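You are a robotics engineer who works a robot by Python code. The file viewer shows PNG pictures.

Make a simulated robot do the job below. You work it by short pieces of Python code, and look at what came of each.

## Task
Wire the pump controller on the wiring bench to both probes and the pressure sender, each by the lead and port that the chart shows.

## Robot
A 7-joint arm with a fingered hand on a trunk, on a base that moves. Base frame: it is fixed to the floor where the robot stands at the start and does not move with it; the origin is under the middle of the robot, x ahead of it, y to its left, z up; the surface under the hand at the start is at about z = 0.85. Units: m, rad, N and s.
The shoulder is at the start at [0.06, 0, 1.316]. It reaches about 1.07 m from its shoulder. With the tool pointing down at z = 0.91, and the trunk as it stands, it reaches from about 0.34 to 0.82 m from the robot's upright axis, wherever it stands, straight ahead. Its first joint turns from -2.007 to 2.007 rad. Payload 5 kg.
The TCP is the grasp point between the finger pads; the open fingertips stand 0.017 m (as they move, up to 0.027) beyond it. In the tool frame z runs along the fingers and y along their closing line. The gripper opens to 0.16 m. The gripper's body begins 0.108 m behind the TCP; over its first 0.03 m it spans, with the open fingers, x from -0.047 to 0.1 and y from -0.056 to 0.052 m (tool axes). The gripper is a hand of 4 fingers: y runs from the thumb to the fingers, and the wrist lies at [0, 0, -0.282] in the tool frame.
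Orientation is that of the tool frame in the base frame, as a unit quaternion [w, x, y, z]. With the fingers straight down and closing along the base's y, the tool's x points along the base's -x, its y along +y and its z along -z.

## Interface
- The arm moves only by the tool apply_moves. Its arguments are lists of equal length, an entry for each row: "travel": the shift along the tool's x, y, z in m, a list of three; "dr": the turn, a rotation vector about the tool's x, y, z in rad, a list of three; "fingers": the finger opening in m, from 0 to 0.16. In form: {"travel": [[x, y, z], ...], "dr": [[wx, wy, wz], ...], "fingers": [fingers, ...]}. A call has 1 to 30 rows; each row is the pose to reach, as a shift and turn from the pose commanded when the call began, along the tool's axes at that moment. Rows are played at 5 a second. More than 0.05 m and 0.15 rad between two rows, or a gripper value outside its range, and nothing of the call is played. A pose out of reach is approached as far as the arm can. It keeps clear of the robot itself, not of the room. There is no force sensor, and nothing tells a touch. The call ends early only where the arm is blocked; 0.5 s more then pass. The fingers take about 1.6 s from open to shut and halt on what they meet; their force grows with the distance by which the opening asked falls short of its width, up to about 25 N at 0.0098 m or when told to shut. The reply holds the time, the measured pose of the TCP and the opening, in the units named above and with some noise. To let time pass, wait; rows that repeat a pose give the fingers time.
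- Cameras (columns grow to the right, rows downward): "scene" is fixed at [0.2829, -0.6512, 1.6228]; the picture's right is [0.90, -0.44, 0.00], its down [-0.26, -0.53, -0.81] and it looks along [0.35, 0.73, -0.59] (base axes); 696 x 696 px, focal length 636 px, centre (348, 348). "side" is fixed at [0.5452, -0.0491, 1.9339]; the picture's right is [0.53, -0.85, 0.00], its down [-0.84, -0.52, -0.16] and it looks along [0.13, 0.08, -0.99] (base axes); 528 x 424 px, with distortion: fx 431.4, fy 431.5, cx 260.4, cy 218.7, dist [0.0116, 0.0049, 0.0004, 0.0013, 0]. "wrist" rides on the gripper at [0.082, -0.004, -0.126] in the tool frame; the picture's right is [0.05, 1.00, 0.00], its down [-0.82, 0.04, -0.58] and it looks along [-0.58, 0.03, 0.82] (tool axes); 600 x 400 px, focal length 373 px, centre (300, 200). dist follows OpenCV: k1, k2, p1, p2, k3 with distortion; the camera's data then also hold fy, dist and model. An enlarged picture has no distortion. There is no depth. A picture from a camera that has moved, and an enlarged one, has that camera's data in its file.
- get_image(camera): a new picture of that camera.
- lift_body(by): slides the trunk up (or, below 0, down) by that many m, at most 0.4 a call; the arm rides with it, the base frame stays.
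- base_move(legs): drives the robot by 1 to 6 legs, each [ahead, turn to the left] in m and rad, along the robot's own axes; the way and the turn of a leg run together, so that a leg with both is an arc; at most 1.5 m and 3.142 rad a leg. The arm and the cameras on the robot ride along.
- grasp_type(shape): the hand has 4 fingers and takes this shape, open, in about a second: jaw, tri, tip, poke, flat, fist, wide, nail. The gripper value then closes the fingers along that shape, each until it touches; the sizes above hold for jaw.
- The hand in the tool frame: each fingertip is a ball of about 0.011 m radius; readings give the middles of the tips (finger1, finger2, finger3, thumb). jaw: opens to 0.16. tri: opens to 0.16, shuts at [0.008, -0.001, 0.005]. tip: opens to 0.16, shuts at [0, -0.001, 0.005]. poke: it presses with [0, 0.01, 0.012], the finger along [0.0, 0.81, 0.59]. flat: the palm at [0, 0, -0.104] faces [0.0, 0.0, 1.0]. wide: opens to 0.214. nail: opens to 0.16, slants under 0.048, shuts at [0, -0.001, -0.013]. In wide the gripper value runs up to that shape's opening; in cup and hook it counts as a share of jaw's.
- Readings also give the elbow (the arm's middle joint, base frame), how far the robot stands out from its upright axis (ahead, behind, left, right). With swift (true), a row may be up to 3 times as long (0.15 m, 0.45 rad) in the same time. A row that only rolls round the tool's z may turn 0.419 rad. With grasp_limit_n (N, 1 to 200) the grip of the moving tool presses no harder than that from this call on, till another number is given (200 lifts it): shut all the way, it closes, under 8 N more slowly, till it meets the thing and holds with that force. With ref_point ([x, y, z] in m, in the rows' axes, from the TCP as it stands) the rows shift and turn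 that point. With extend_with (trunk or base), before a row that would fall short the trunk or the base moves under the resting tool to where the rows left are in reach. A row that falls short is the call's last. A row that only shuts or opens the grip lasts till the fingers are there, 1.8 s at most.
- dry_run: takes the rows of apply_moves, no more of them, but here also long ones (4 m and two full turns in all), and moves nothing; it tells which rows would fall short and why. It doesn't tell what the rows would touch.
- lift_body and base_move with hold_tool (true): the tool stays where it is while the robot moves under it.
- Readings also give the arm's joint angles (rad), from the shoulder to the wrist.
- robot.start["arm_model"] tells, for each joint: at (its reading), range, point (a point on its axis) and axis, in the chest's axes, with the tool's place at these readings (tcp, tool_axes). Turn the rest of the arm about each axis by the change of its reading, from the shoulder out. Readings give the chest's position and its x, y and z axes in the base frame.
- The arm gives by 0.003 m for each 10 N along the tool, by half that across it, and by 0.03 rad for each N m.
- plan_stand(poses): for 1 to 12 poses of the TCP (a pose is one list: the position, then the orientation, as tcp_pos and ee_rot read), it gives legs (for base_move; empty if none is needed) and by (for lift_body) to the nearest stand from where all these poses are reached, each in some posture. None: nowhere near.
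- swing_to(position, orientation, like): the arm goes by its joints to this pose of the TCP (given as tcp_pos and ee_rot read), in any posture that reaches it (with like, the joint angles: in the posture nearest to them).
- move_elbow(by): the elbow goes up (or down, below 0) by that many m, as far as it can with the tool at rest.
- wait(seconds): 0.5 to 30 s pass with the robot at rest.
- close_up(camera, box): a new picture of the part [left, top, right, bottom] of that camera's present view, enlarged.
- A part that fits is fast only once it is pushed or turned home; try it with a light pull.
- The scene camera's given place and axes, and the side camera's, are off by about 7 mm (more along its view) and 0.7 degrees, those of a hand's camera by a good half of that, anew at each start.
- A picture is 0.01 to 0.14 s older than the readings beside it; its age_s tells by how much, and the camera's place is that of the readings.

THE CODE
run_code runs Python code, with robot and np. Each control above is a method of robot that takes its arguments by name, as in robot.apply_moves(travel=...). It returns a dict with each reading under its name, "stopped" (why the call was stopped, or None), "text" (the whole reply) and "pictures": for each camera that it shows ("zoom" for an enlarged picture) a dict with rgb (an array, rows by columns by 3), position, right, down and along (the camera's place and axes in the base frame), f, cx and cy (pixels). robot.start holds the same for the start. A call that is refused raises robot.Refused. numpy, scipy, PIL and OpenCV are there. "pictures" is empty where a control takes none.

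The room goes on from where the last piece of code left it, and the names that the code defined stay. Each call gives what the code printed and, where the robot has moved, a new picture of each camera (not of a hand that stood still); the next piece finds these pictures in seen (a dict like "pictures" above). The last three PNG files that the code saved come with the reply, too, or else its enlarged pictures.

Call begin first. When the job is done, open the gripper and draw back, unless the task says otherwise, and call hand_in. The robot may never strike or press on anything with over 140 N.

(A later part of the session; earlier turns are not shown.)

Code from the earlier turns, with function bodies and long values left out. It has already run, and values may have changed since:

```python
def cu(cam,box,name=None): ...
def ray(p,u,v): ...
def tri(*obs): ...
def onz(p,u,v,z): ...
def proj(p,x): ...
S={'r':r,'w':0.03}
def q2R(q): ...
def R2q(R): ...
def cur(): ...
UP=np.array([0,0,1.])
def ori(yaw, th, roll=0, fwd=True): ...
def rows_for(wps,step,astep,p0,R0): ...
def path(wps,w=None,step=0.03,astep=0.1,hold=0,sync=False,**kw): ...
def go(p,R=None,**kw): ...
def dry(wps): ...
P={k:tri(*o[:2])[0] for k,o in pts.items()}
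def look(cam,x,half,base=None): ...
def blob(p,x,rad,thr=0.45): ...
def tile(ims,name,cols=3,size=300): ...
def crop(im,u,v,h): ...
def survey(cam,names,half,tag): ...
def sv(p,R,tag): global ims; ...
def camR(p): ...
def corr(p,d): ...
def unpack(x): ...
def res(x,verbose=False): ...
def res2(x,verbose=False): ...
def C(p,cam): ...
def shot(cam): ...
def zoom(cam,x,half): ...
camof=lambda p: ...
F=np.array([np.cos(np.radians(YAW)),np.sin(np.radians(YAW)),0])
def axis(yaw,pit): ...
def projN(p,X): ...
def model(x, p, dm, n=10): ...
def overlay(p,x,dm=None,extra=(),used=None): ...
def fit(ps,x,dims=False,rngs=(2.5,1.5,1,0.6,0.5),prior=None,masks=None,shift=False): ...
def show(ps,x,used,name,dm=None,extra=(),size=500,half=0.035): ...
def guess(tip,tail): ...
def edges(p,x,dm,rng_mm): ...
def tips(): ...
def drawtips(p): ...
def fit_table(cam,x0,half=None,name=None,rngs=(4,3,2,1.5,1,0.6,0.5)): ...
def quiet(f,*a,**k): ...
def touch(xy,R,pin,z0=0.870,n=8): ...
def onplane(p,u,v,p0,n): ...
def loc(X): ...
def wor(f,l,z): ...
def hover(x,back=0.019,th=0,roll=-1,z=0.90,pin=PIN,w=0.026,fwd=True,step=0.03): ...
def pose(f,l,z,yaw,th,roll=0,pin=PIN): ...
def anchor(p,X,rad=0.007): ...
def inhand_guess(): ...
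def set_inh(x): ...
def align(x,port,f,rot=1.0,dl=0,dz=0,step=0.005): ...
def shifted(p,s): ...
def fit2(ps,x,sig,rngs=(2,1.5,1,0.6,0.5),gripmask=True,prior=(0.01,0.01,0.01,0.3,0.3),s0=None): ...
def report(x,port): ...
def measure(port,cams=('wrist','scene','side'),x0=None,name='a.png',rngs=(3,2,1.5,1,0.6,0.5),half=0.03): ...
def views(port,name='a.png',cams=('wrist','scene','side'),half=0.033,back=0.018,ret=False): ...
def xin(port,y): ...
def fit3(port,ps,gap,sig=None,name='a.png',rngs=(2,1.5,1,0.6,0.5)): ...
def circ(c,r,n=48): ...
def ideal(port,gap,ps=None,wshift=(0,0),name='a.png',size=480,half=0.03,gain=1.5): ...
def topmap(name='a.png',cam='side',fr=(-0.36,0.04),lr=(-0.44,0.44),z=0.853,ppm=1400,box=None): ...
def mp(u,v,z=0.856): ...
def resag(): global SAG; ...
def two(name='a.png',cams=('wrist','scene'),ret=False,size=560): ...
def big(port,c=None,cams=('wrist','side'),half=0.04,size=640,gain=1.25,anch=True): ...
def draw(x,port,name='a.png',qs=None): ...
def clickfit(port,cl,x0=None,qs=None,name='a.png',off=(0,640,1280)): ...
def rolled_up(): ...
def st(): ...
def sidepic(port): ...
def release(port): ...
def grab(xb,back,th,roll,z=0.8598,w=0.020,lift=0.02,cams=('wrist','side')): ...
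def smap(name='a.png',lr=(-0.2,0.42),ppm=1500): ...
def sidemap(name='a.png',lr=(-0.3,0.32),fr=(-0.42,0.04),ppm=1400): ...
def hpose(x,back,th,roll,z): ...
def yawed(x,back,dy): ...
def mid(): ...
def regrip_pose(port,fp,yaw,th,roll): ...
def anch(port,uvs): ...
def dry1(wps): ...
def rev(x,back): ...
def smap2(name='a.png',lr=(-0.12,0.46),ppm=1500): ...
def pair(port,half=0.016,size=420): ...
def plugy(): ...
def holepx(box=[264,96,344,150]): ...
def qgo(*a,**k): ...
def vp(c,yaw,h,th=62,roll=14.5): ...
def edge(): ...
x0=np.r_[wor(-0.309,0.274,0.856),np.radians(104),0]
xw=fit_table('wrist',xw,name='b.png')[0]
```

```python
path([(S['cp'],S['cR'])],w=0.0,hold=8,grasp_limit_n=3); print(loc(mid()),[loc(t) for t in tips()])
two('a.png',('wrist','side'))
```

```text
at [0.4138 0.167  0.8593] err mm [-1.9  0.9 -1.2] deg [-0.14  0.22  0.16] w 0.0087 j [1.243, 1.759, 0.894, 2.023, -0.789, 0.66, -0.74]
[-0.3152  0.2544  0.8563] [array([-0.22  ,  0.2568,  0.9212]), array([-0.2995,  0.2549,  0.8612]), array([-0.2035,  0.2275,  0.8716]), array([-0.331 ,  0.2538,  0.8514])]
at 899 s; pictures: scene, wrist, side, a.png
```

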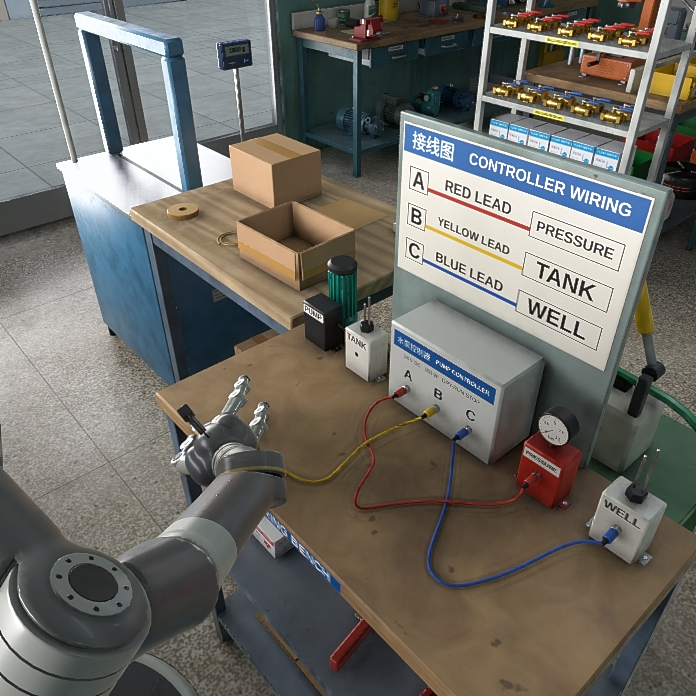

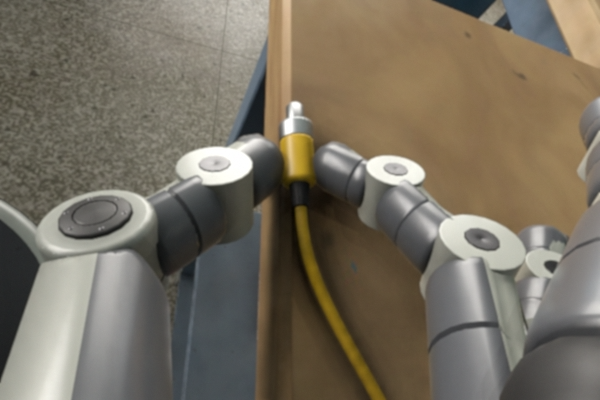

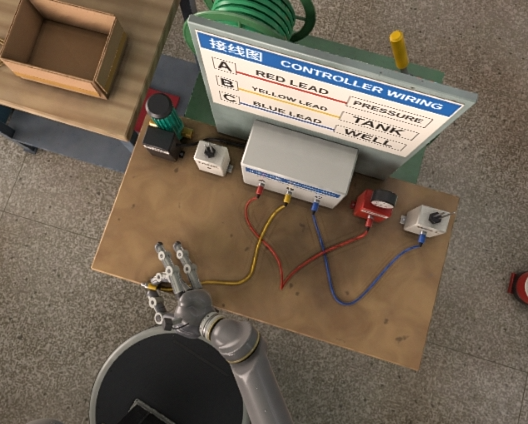

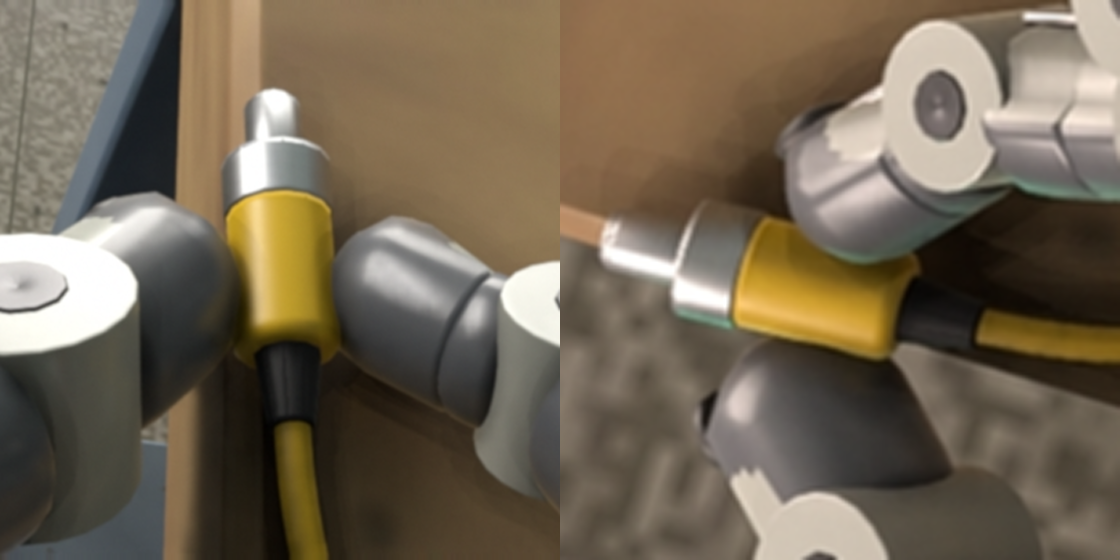

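```python
path([(S['cp'],S['cR'])],w=0.0,hold=4,grasp_limit_n=10); print(loc(mid()),np.linalg.norm(tips()[1]-tips()[3]))
two('a.png',('wrist','side'))
path([(S['cp']+0.004*UP-0.0005*F,S['cR']),(S['cp']+0.016*UP,S['cR']),(S['cp']+0.02*UP+0.025*F,S['cR'])],w=0.0,step=0.003,hold=1); print(loc(mid()),np.linalg.norm(tips()[1]-tips()[3]))
two('b.png',('wrist','side'))
```

```text
at [0.4138 0.167  0.8594] err mm [-1.9  0.9 -1.1] deg [-0.01  0.21  0.07] w 0.0078 j [1.244, 1.759, 0.894, 2.023, -0.789, 0.66, -0.74]
[-0.3152  0.2545  0.8563] 0.030730440934031544
at [0.439  0.1736 0.8795] err mm [-0.9  1.1 -1. ] deg [-0.06  0.17  0.13] w 0.0077 j [1.197, 1.733, 0.948, 2.004, -0.759, 0.674, -0.709]
[-0.2892  0.2544  0.8764] 0.030730440934031503
at 903 s; pictures: scene, wrist, side, a.png, b.png
```

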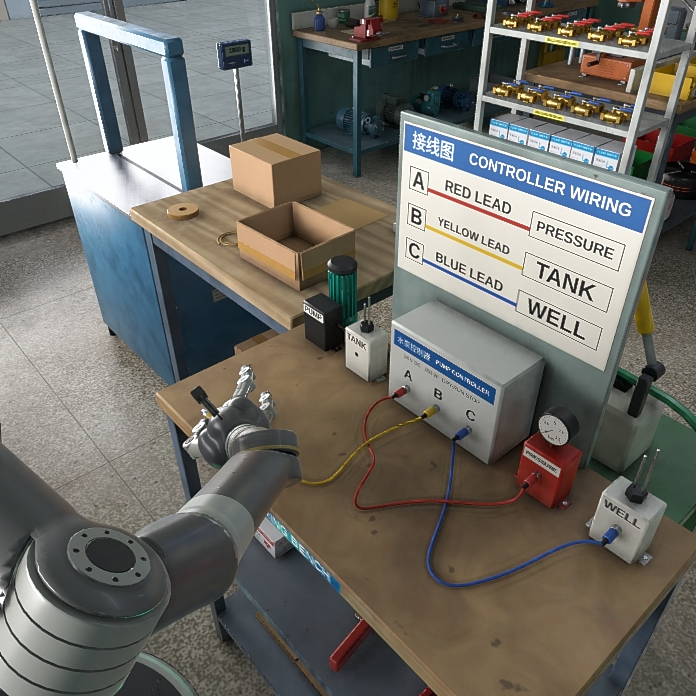

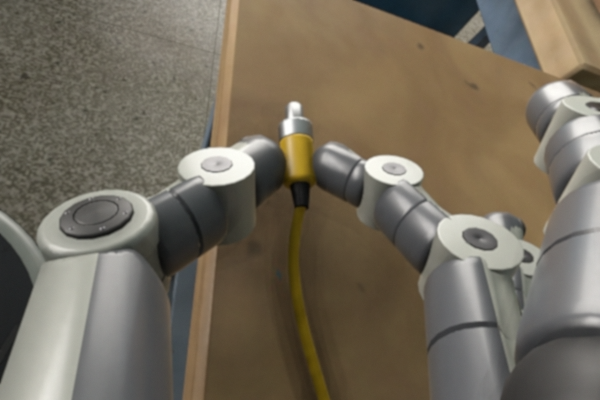

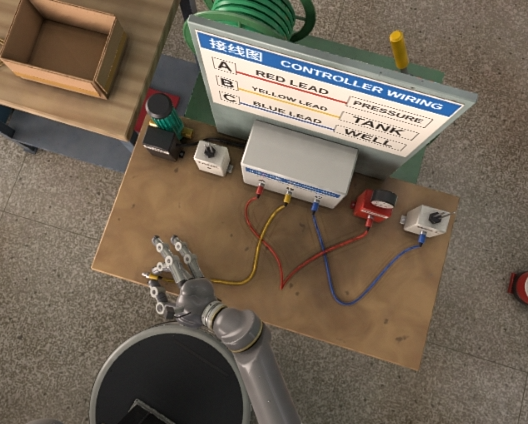

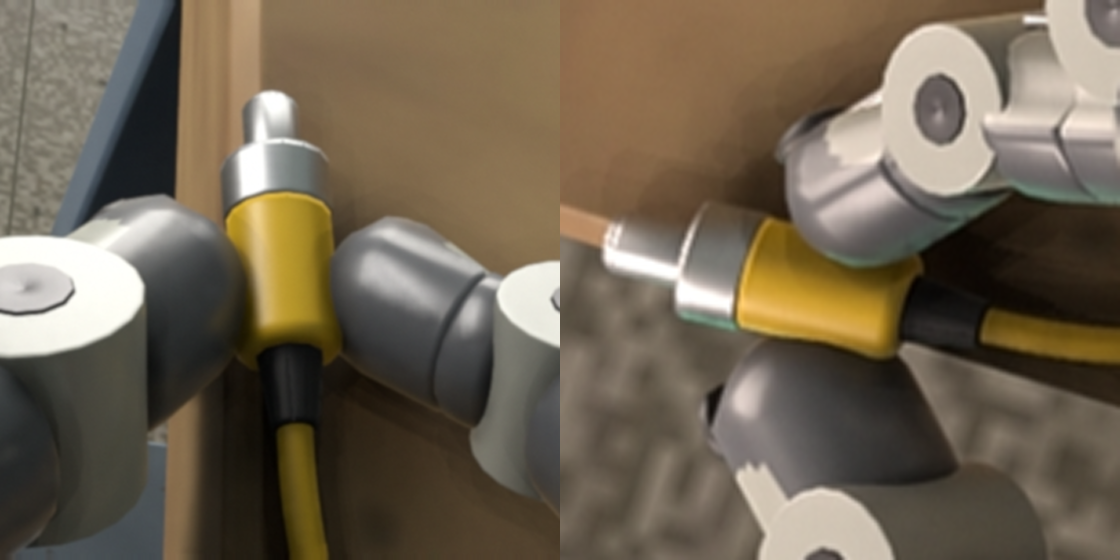

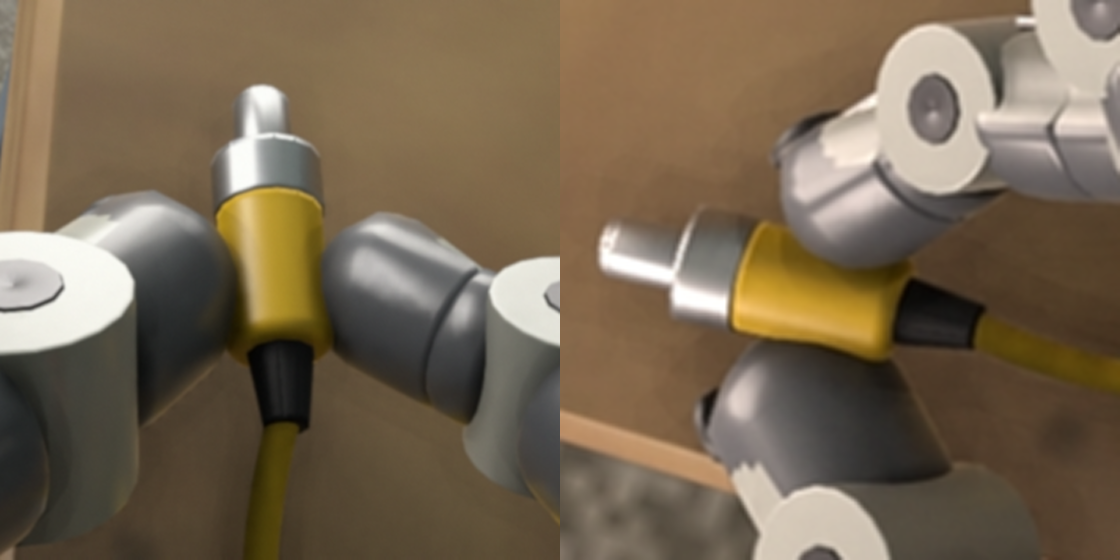

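```python
print([loc(t) for t in tips()])
W=[pose(-0.275,0.25,0.905,100,62,19),pose(-0.25,0.235,0.92,70,62,20),pose(-0.21,0.215,0.925,35,62,21),pose(-0.16,0.206,0.92,12,62,22),pose(-0.12,0.206,0.905,9.5,62,22)]
dry(W)
path(W,w=0.0,step=0.015,astep=0.07,hold=1); print(S['r']['stopped'],loc(mid()),[loc(t) for t in tips()],S['r']['elbow'])
two('b.png',('wrist','side'))
```

```text
[array([-0.2057,  0.2646,  0.933 ]), array([-0.2745,  0.2551,  0.8809]), array([-0.1901,  0.2352,  0.8832]), array([-0.3039,  0.2536,  0.8719])]
would fall short: row 5 (row 5: joint 5, 7 at its end (1 is at the shoulder); short by 0.021 m and 0.035 rad; another posture of the arm reaches the last pose; with extend_with the robot looks for a place from which the rows are in reach)
fingertips at the last pose, as now bent (base frame): [[0.641, 0.101, 0.965], [0.618, 0.163, 0.909], [0.617, 0.077, 0.916], [0.611, 0.191, 0.899]]
STOP None [-0.0156 -0.0041  0.0031] [ 0.0099 -0.006   0.025 ]
time_s: 913.3
tcp_pos: [0.5955, 0.1705, 0.9118]
ee_rot: [0.111, 0.827, 0.175, 0.522]
width: 0.008
shape: tip
fingertips: [[0.0301, 0.0944, 0.0059], [0.0001, 0.0137, 0.007], [-0.0304, 0.0946, 0.005], [-0.0003, -0.0169, 0.0042]]
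joint angles: [0.059, 1.257, 0.522, 2.227, 2.862, 1.84, -3.0]
elbow: [0.4386, -0.0037, 1.3724]
out of reach, approached as far as the arm can: row 29 (row 29: joint 5, 7 at its end (1 is at the shoulder); short by 0.016 m and 0.035 rad)
joints allow a turn about the tool's z of: [2.269, 0.0]
trunk travel left (down, up): [-0.894, 0.096]
robot x, y, heading: [0.0037, -0.0011, 0.003]
stands out: [0.642, 0.302, 0.345, 0.345]
chest position: [0.0003, -0.0001, 1.2868]
chest axes: [[1.0, 0.0, -0.0001], [0.0, 1.0, 0.0003], [0.0001, -0.0003, 1.0]]
None [-0.1334  0.2061  0.9087] [array([-0.1251,  0.1257,  0.9687]), array([-0.1332,  0.1916,  0.9139]), array([-0.1553,  0.1082,  0.9192]), array([-0.1337,  0.2206,  0.9036])] [0.4386, -0.0037, 1.3724]
at 913 s; pictures: scene, wrist, side, b.png
```

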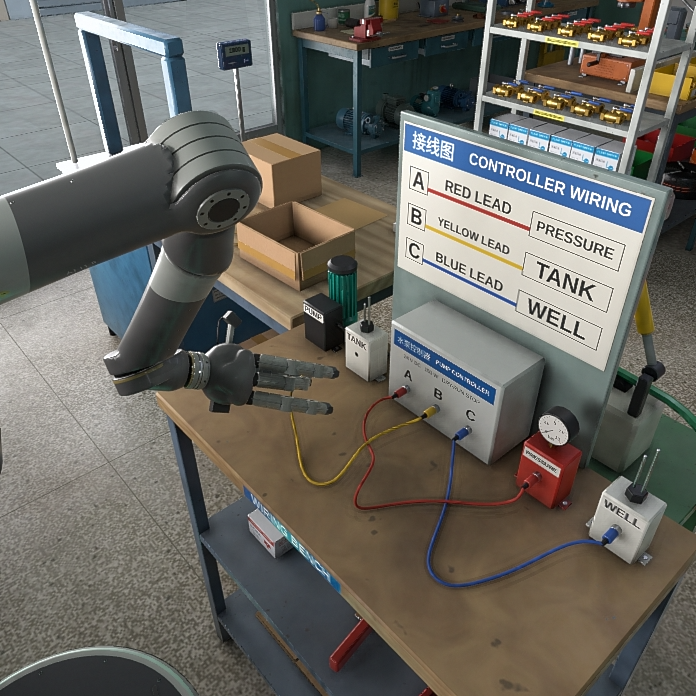

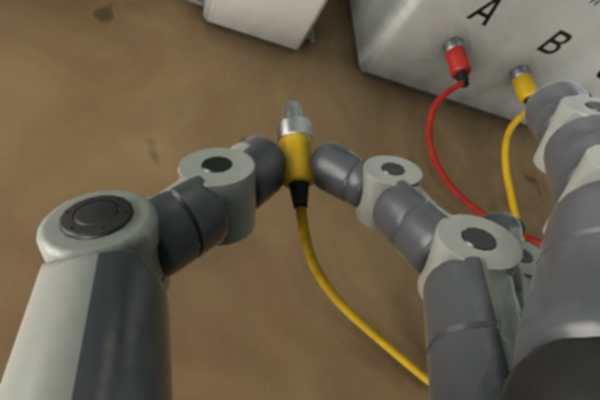

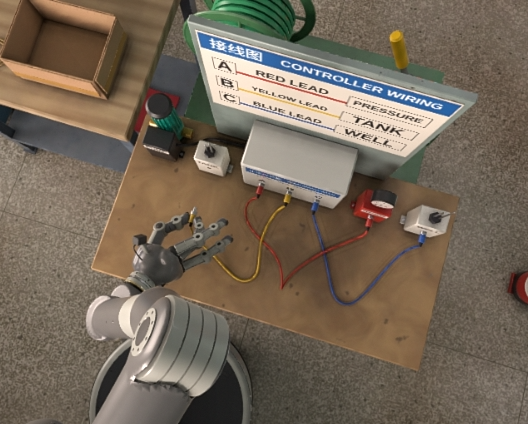

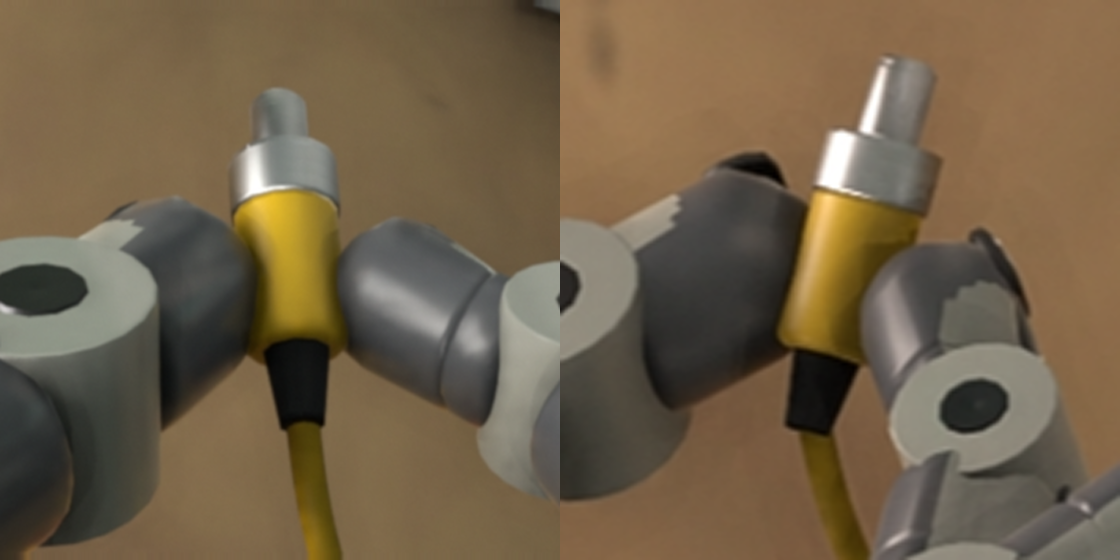

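```python
W=[pose(-0.16,0.206,0.92,12,62,22),pose(-0.21,0.215,0.925,35,62,21)]
path(W,w=0.0,step=0.015,astep=0.07)
path([pose(-0.25,0.235,0.925,70,62,18)],w=0.0,step=0.015,astep=0.05)
path([pose(-0.26,0.245,0.925,92,58,14)],w=0.0,step=0.015,astep=0.05); print(S['r']['elbow'])
two('b.png',('wrist','side'))
```

```text
at [0.522  0.1585 0.9283] err mm [-0.6  0.1 -0.4] deg [-0.27 -0.13 -0.02] w 0.008 j [-0.052, 1.103, 0.138, 2.473, 2.354, 1.817, -2.791]
at [0.4804 0.1666 0.9284] err mm [-0.4  0.6 -0.3] deg [-0.18 -0.06  0.08] w 0.008 j [0.056, 1.042, -0.105, 2.337, 1.585, 1.531, -2.56]
at [0.4702 0.1743 0.9283] err mm [ 0.   1.2 -0.7] deg [-0.    0.17  0.  ] w 0.008 j [-0.021, 0.993, -0.188, 2.15, 1.197, 1.407, -2.243]
[0.4075, -0.0014, 1.4619]
at 920 s; pictures: scene, wrist, side, b.png
```

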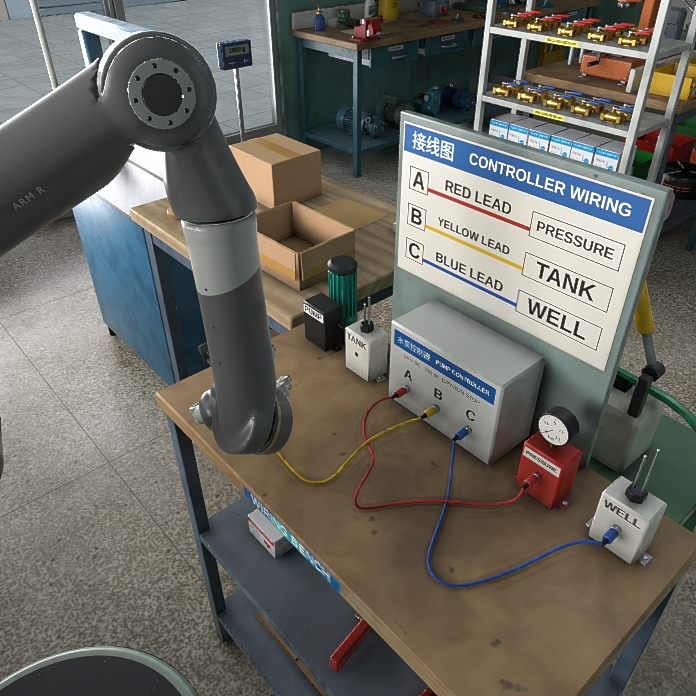

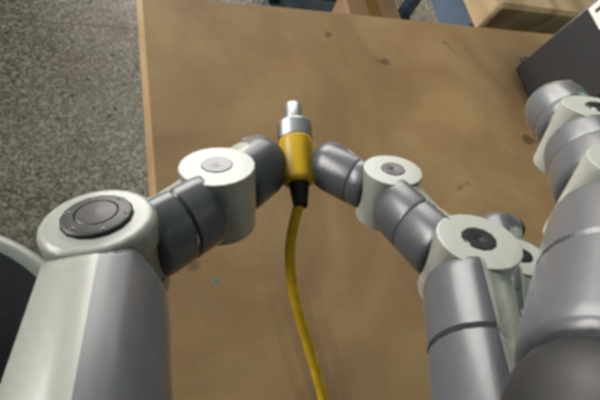

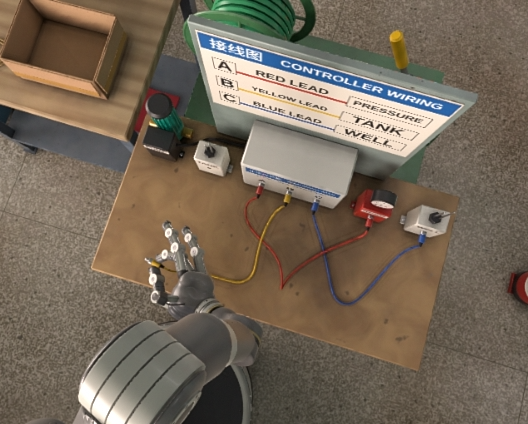

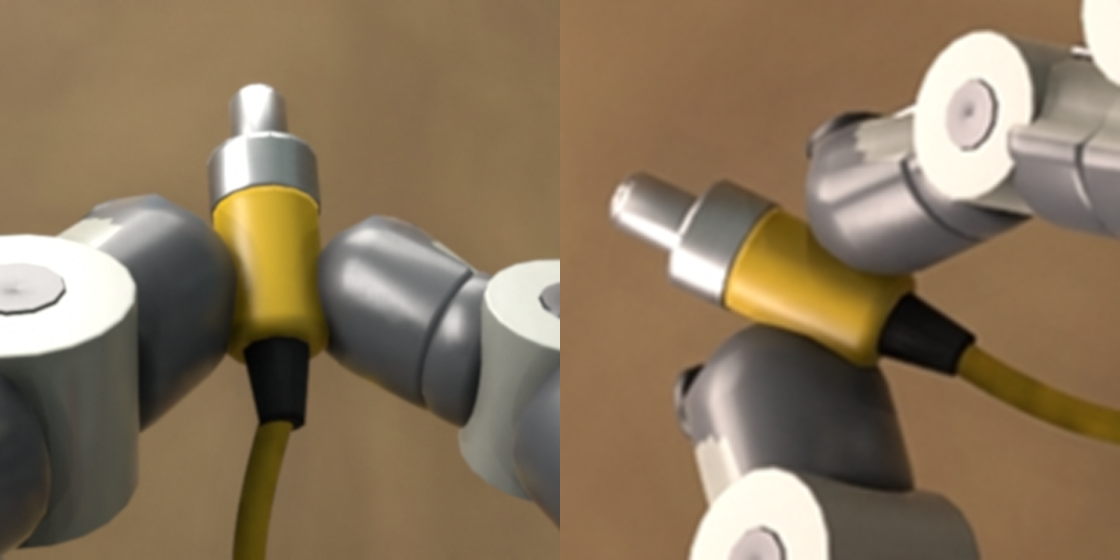

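```python
Wa=[pose(-0.25,0.23,0.93,92,30,5), pose(-0.24,0.22,0.935,85,5,0)]
Wb=[pose(-0.22,0.21,0.935,8,3,0)]
Wc=[pose(-0.22,0.21,0.93,5,25,0), pose(-0.22,0.21,0.925,5,45,3), pose(-0.21,0.206,0.925,6,62,12), pose(-0.12,0.206,0.91,9,62,22)]
dry(Wa+Wb+Wc+[pose(-0.02,0.206,0.9,9,62,22)])
```

```text
every row is in reach
fingertips at the last pose, as now bent (base frame): [[0.738, 0.127, 0.961], [0.716, 0.189, 0.906], [0.713, 0.103, 0.912], [0.709, 0.217, 0.895]]
at 920 s; pictures: scene, wrist, side
```

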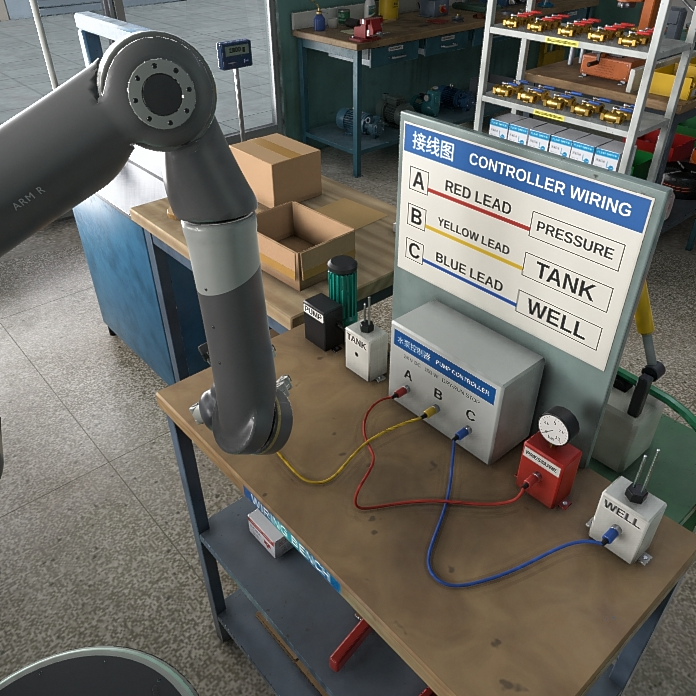

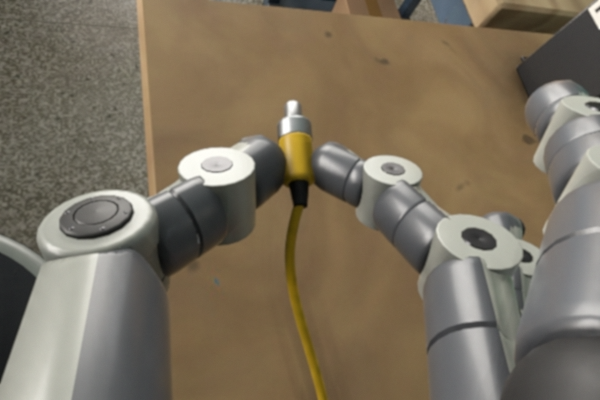

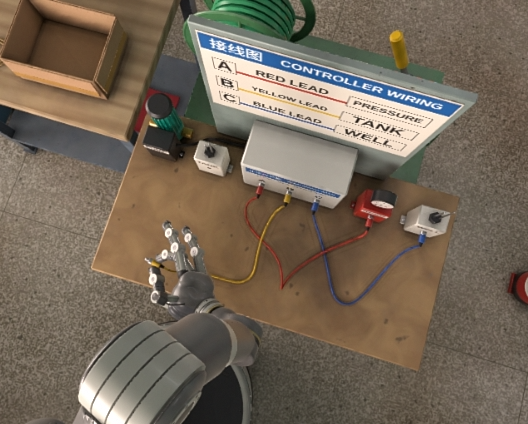

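```python
path(Wa,w=0.0,step=0.015,astep=0.06)
two('a.png',('wrist','scene'))
path(Wb,w=0.0,step=0.015,astep=0.07)
two('b.png',('wrist','scene'))
```

```text
at [0.4971 0.1589 0.941 ] err mm [0.7 1.5 0.1] deg [-0.06 -0.17 -0.28] w 0.008 j [-0.909, 0.803, -0.712, 2.098, 0.908, 0.75, -0.712]
at [0.5164 0.1544 0.9405] err mm [-0.9  2.  -0.4] deg [-0.2  -0.12 -0.2 ] w 0.008 j [-1.154, 1.025, -1.0, 2.054, 1.037, 0.96, 0.532]
at 928 s; pictures: scene, wrist, side, a.png, b.png
```

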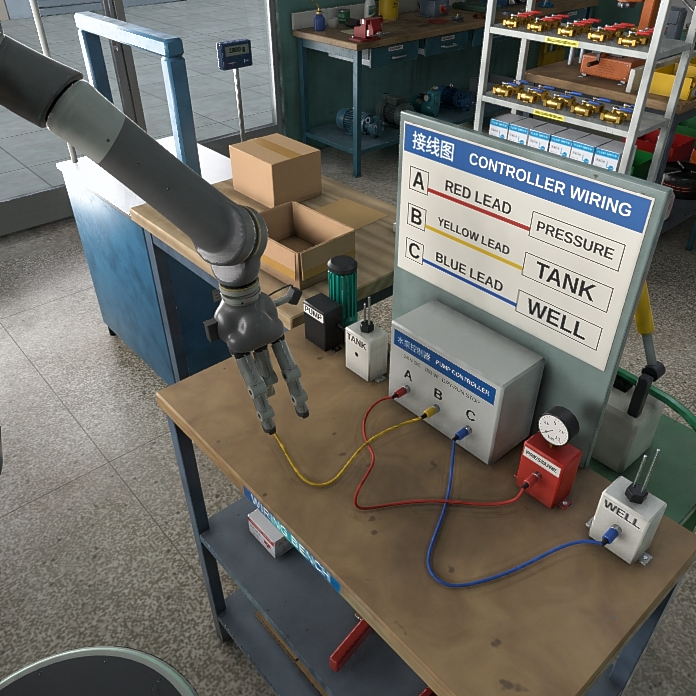

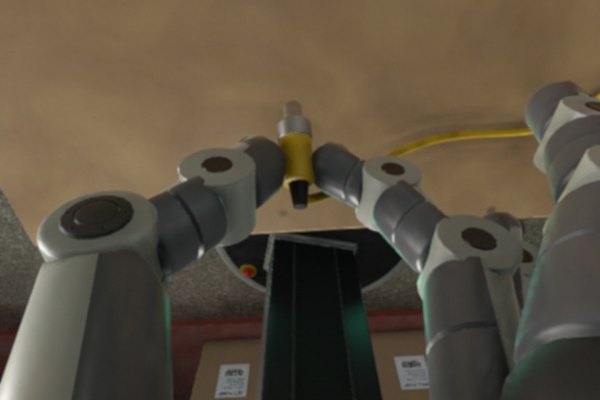

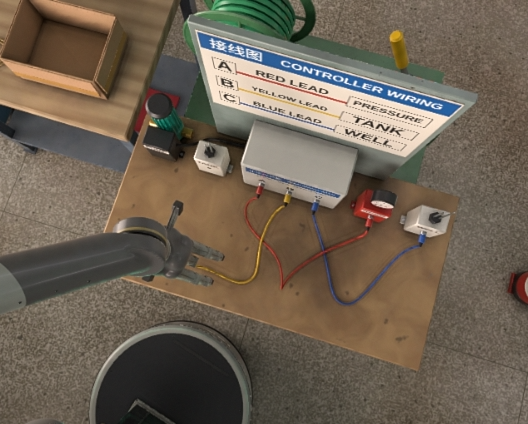

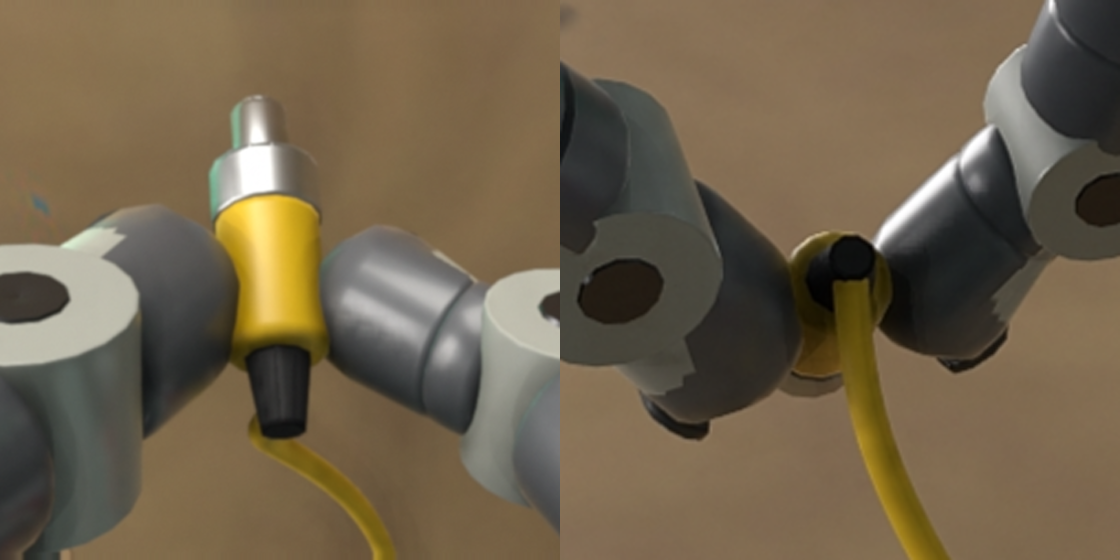

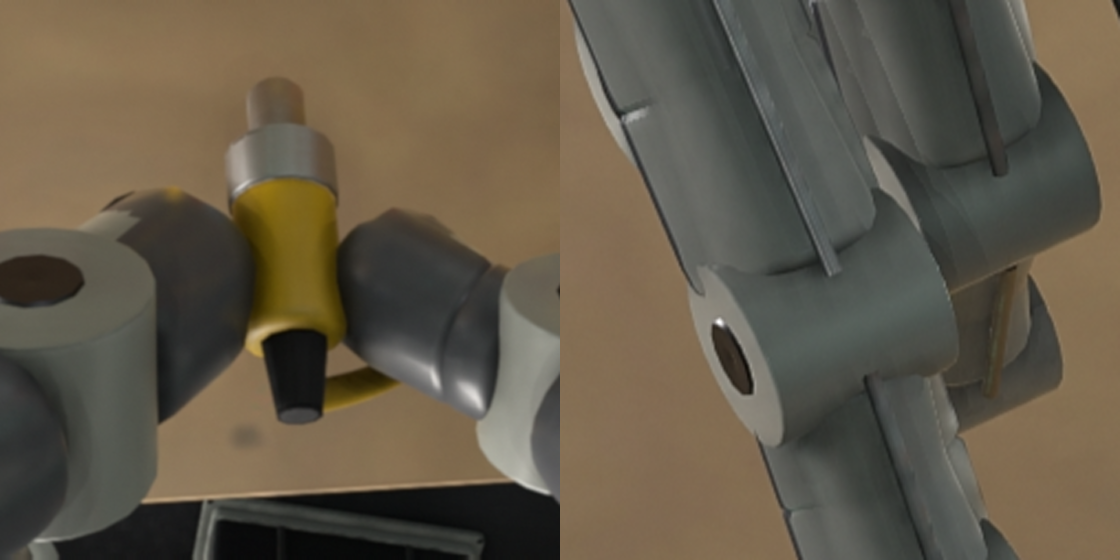

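```python
print(S['r']['elbow'])
dry(Wc+[pose(-0.02,0.206,0.9,9,62,22)])
path(Wc[:2],w=0.0,step=0.015,astep=0.06); print(S['r']['elbow'])
dry(Wc[2:]+[pose(-0.02,0.206,0.9,9,62,22)])
```

```text
[0.2304, 0.2983, 1.4696]
every row is in reach
fingertips at the last pose, as now bent (base frame): [[0.738, 0.127, 0.961], [0.716, 0.189, 0.906], [0.713, 0.103, 0.912], [0.709, 0.217, 0.895]]
at [0.5133 0.1544 0.9304] err mm [-1.   2.1  0.8] deg [ 0.13 -0.08  0.14] w 0.008 j [-1.642, 1.428, -0.993, 2.468, 2.616, 0.92, -0.216]
[0.0668, 0.3859, 1.3185]
would fall short: row 1, 2, 3 (row 1: the arm would meet the robot's body; short by 0.004 m and 0.14 rad; another posture of the arm reaches the last pose; with extend_with the robot looks for a place from which the rows are in reach)
fingertips at the last pose, as now bent (base frame): [[0.738, 0.127, 0.961], [0.716, 0.188, 0.906], [0.713, 0.103, 0.912], [0.709, 0.217, 0.895]]
at 931 s; pictures: scene, wrist, side
```

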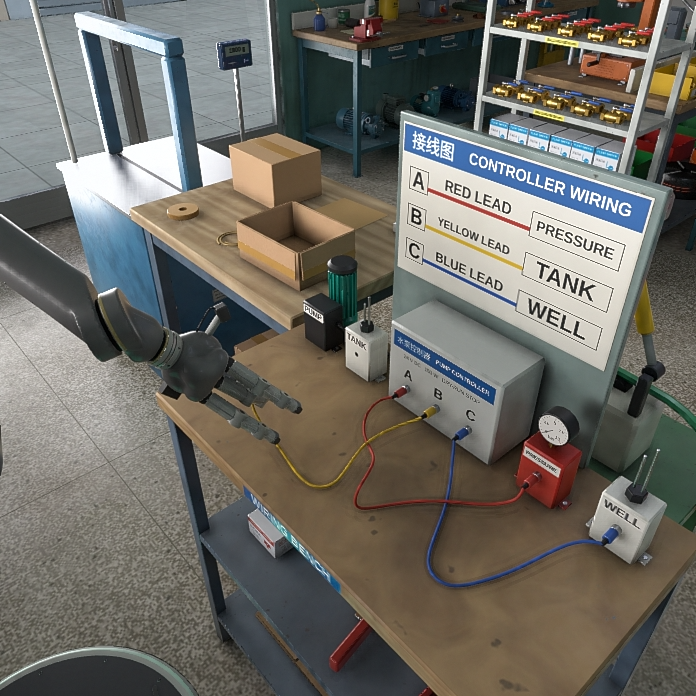

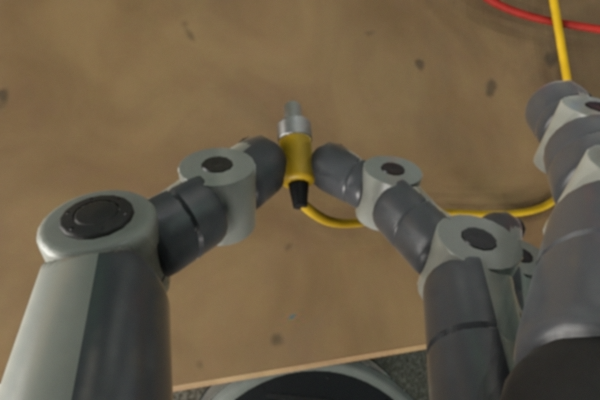

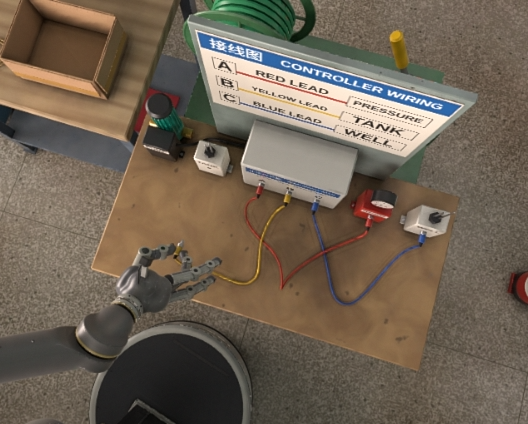

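```python
path([pose(-0.21,0.21,0.935,8,3,0)],w=0.0,step=0.015,astep=0.06); print(S['r']['elbow'])
r=robot.move_elbow(by=0.15); print(r['text'])
S['r']=r
```

```text
at [0.5255 0.1556 0.9394] err mm [-1.4  0.6 -1.5] deg [-0.2  -0.12 -0.2 ] w 0.0077 j [-1.098, 0.983, -0.939, 2.023, 0.979, 0.901, 0.599]
[0.2415, 0.2816, 1.479]
time_s: 936.2
tcp_pos: [0.5276, 0.1545, 0.9402]
ee_rot: [0.001, 0.997, 0.069, 0.028]
width: 0.0077
shape: tip
fingertips: [[0.0301, 0.0944, 0.0059], [0.0001, 0.0137, 0.007], [-0.0304, 0.0946, 0.005], [-0.0003, -0.0169, 0.0042]]
joint angles: [-0.534, 0.696, -0.237, 2.023, 0.229, 0.468, 1.353]
elbow: [0.3053, 0.132, 1.5583]
out of reach, approached as far as the arm can: row 1
trunk travel left (down, up): [-0.894, 0.096]
robot x, y, heading: [0.0037, -0.0011, 0.003]
stands out: [0.625, 0.302, 0.345, 0.345]
chest position: [0.0009, -0.0003, 1.285]
chest axes: [[1.0, 0.0, -0.0003], [0.0, 1.0, 0.0004], [0.0003, -0.0004, 1.0]]
at 936 s; pictures: scene, wrist, side
```

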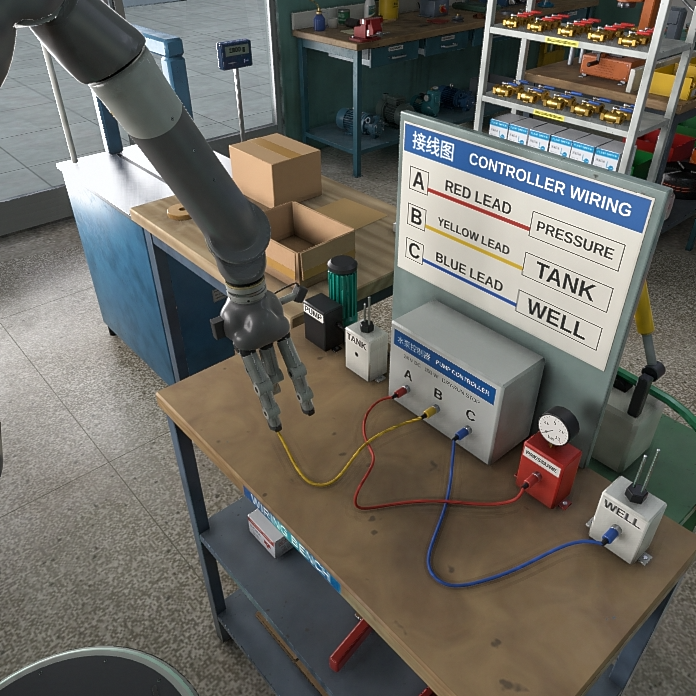

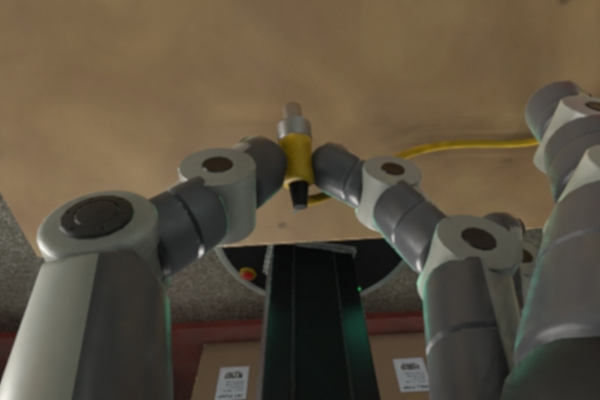

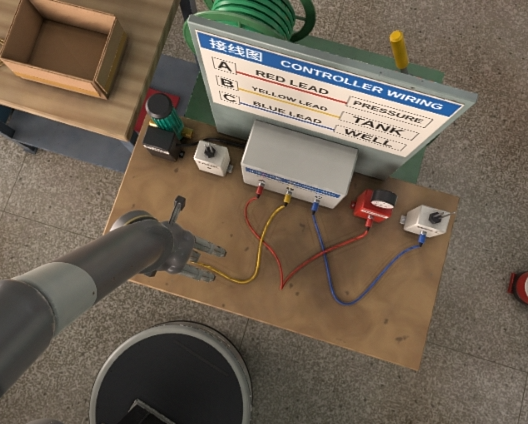

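```python
for th_ in (14,24,34,45):
    path([pose(-0.21,0.21,0.932,9,th_,0)],w=0.0,step=0.015,astep=0.1)
    j=S['r']['joint_angles'] if 'joint_angles' in S['r'] else None
    if j is None:
        import re
        j=eval(re.search(r'joint angles: (\[.*?\])',S['r']['text']).group(1))
    if abs(j[4])>1.0: print('winding'); break
print(S['r']['elbow'])
```

```text
at [0.5263 0.1557 0.9378] err mm [0.2 0.8 0. ] deg [ 0.3  -0.15 -0.06] w 0.0077 j [-0.471, 0.646, -0.136, 2.182, 0.37, 0.096, 1.374]
at [0.5237 0.1569 0.9383] err mm [-1.7  2.2  0.8] deg [-0.26 -0.11 -0.03] w 0.0077 j [-0.391, 0.637, -0.014, 2.307, 0.454, -0.264, 1.464]
at [0.5235 0.1568 0.9383] err mm [-1.2  2.2  1.2] deg [-0.05 -0.18  0.22] w 0.0077 j [-0.353, 0.679, 0.051, 2.407, 0.468, -0.639, 1.649]
at [0.5246 0.1562 0.936 ] err mm [ 0.6  1.7 -0.6] deg [0.23 0.07 0.04] w 0.0077 j [-0.349, 0.787, 0.079, 2.473, 0.555, -1.066, 1.831]
[0.3405, 0.1048, 1.5309]
at 939 s; pictures: scene, wrist, side
```

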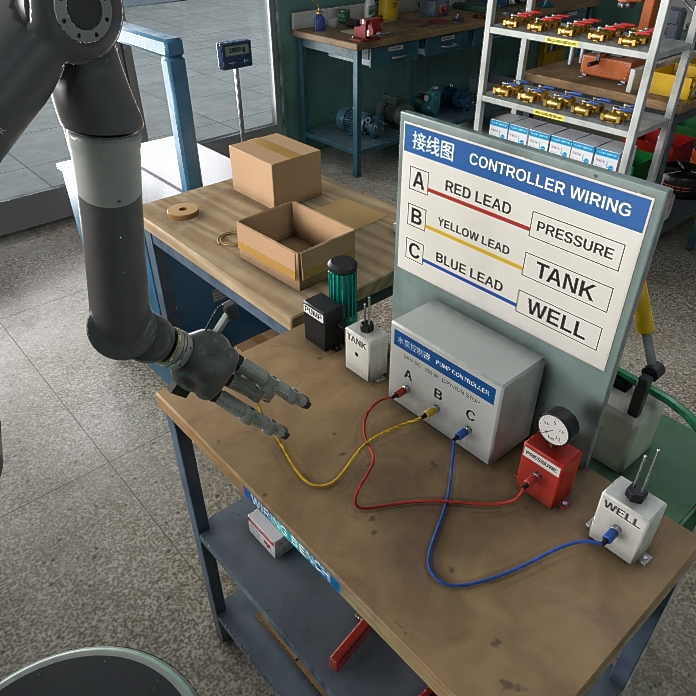

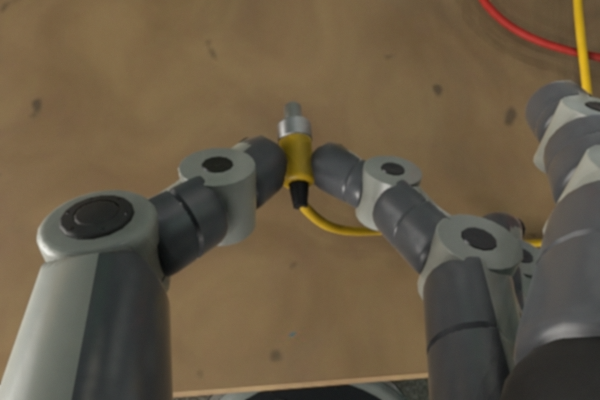

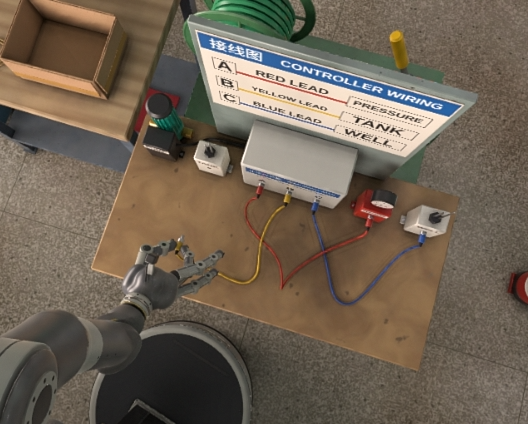

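```python
W=[pose(-0.17,0.206,0.925,9,62,12), pose(-0.11,0.206,0.91,9.5,62,24), pose(-0.062,0.206,0.899,9.5,62,24)]
path(W,w=0.0,step=0.015,astep=0.07,hold=2); print(loc(mid()),[loc(t) for t in tips()])
big('TANK',c=P['TANK']-0.028*F,half=0.045);draw(None,'TANK')
```

```text
at [0.666  0.1911 0.9033] err mm [-1.1  1.4  0.6] deg [ 0.12 -0.04 -0.21] w 0.0077 j [-0.553, 1.124, -0.028, 2.016, 0.948, -1.314, 1.496]
[-0.06    0.2075  0.9002] [array([-0.0534,  0.1294,  0.9633]), array([-0.0601,  0.1932,  0.9059]), array([-0.0846,  0.1108,  0.9149]), array([-0.0599,  0.2217,  0.8944])]
anchor [ 0.3  -0.24]
at 943 s; pictures: scene, wrist, side, a.png
```

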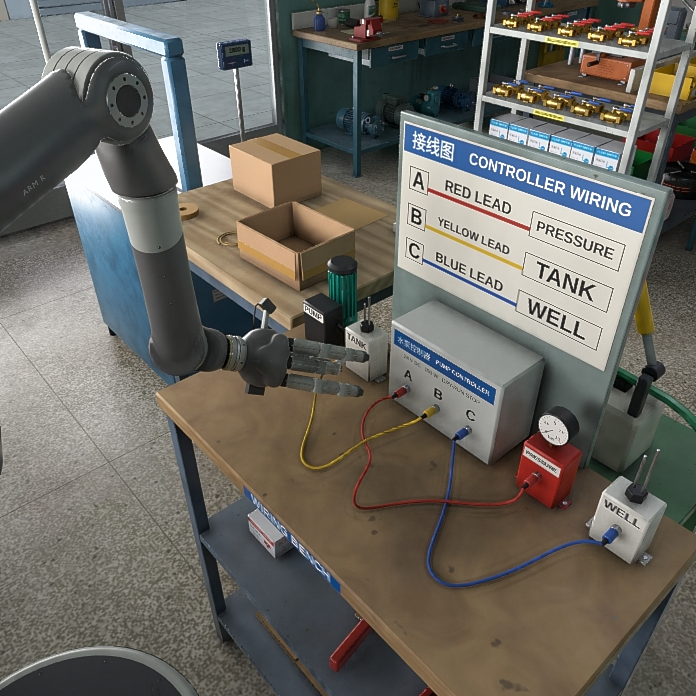

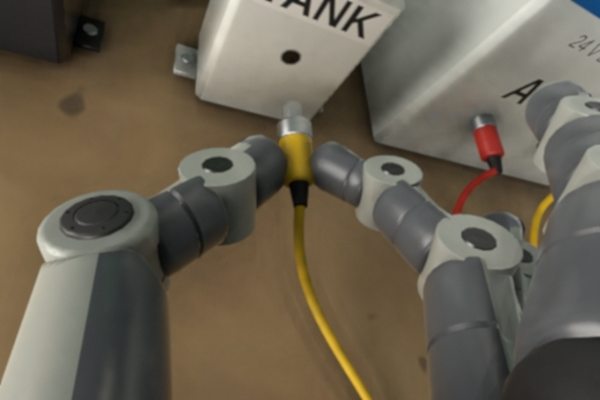

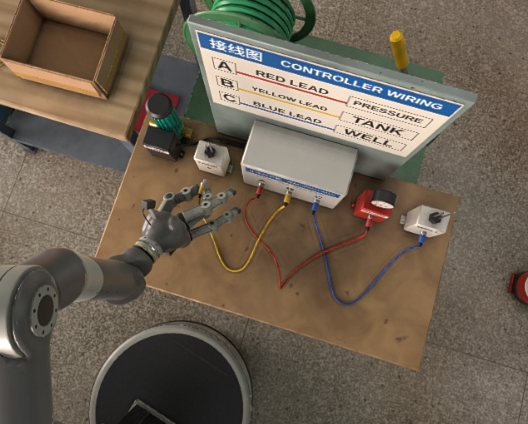

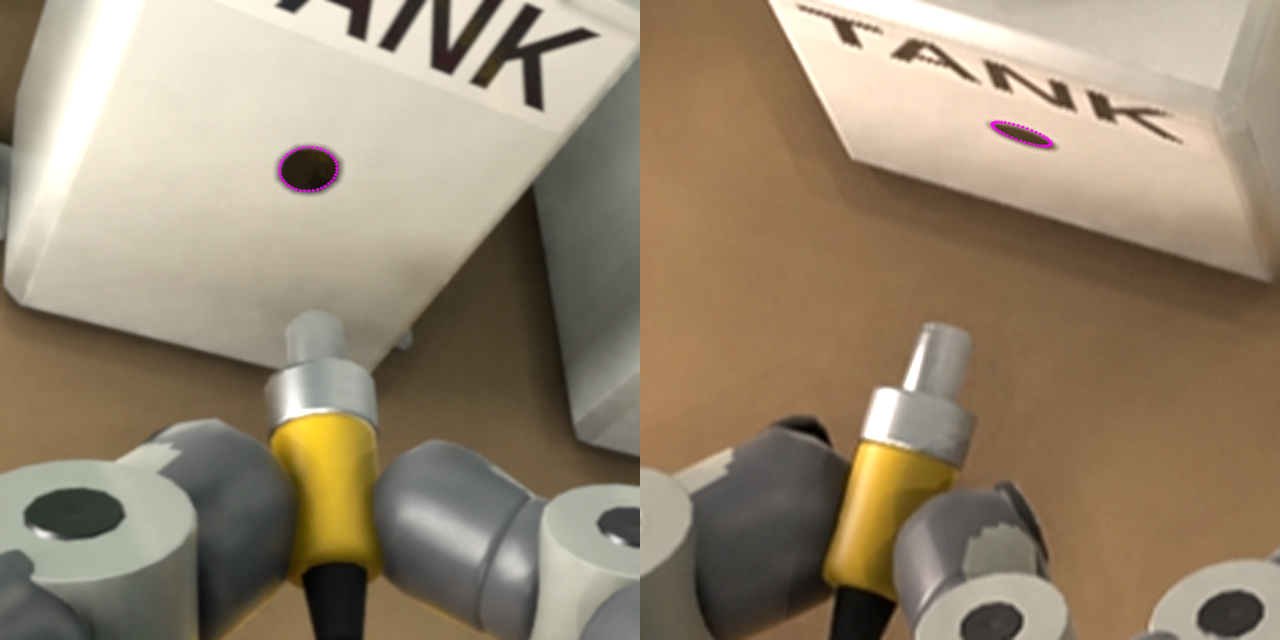

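```python
go(S['cp']+0.014*F,S['cR'],w=0.0,step=0.005,hold=1); print(loc(mid()))
big('TANK',c=P['TANK']-0.028*F,half=0.042);draw(None,'TANK')
```

```text
at [0.6787 0.1945 0.9021] err mm [-1.9  1.1 -0.6] deg [ 0.16  0.   -0.06] w 0.0077 j [-0.545, 1.131, -0.03, 1.976, 0.935, -1.278, 1.468]
[-0.0469  0.2075  0.899 ]
anchor [1.72 0.05]
at 944 s; pictures: scene, wrist, side, a.png
```

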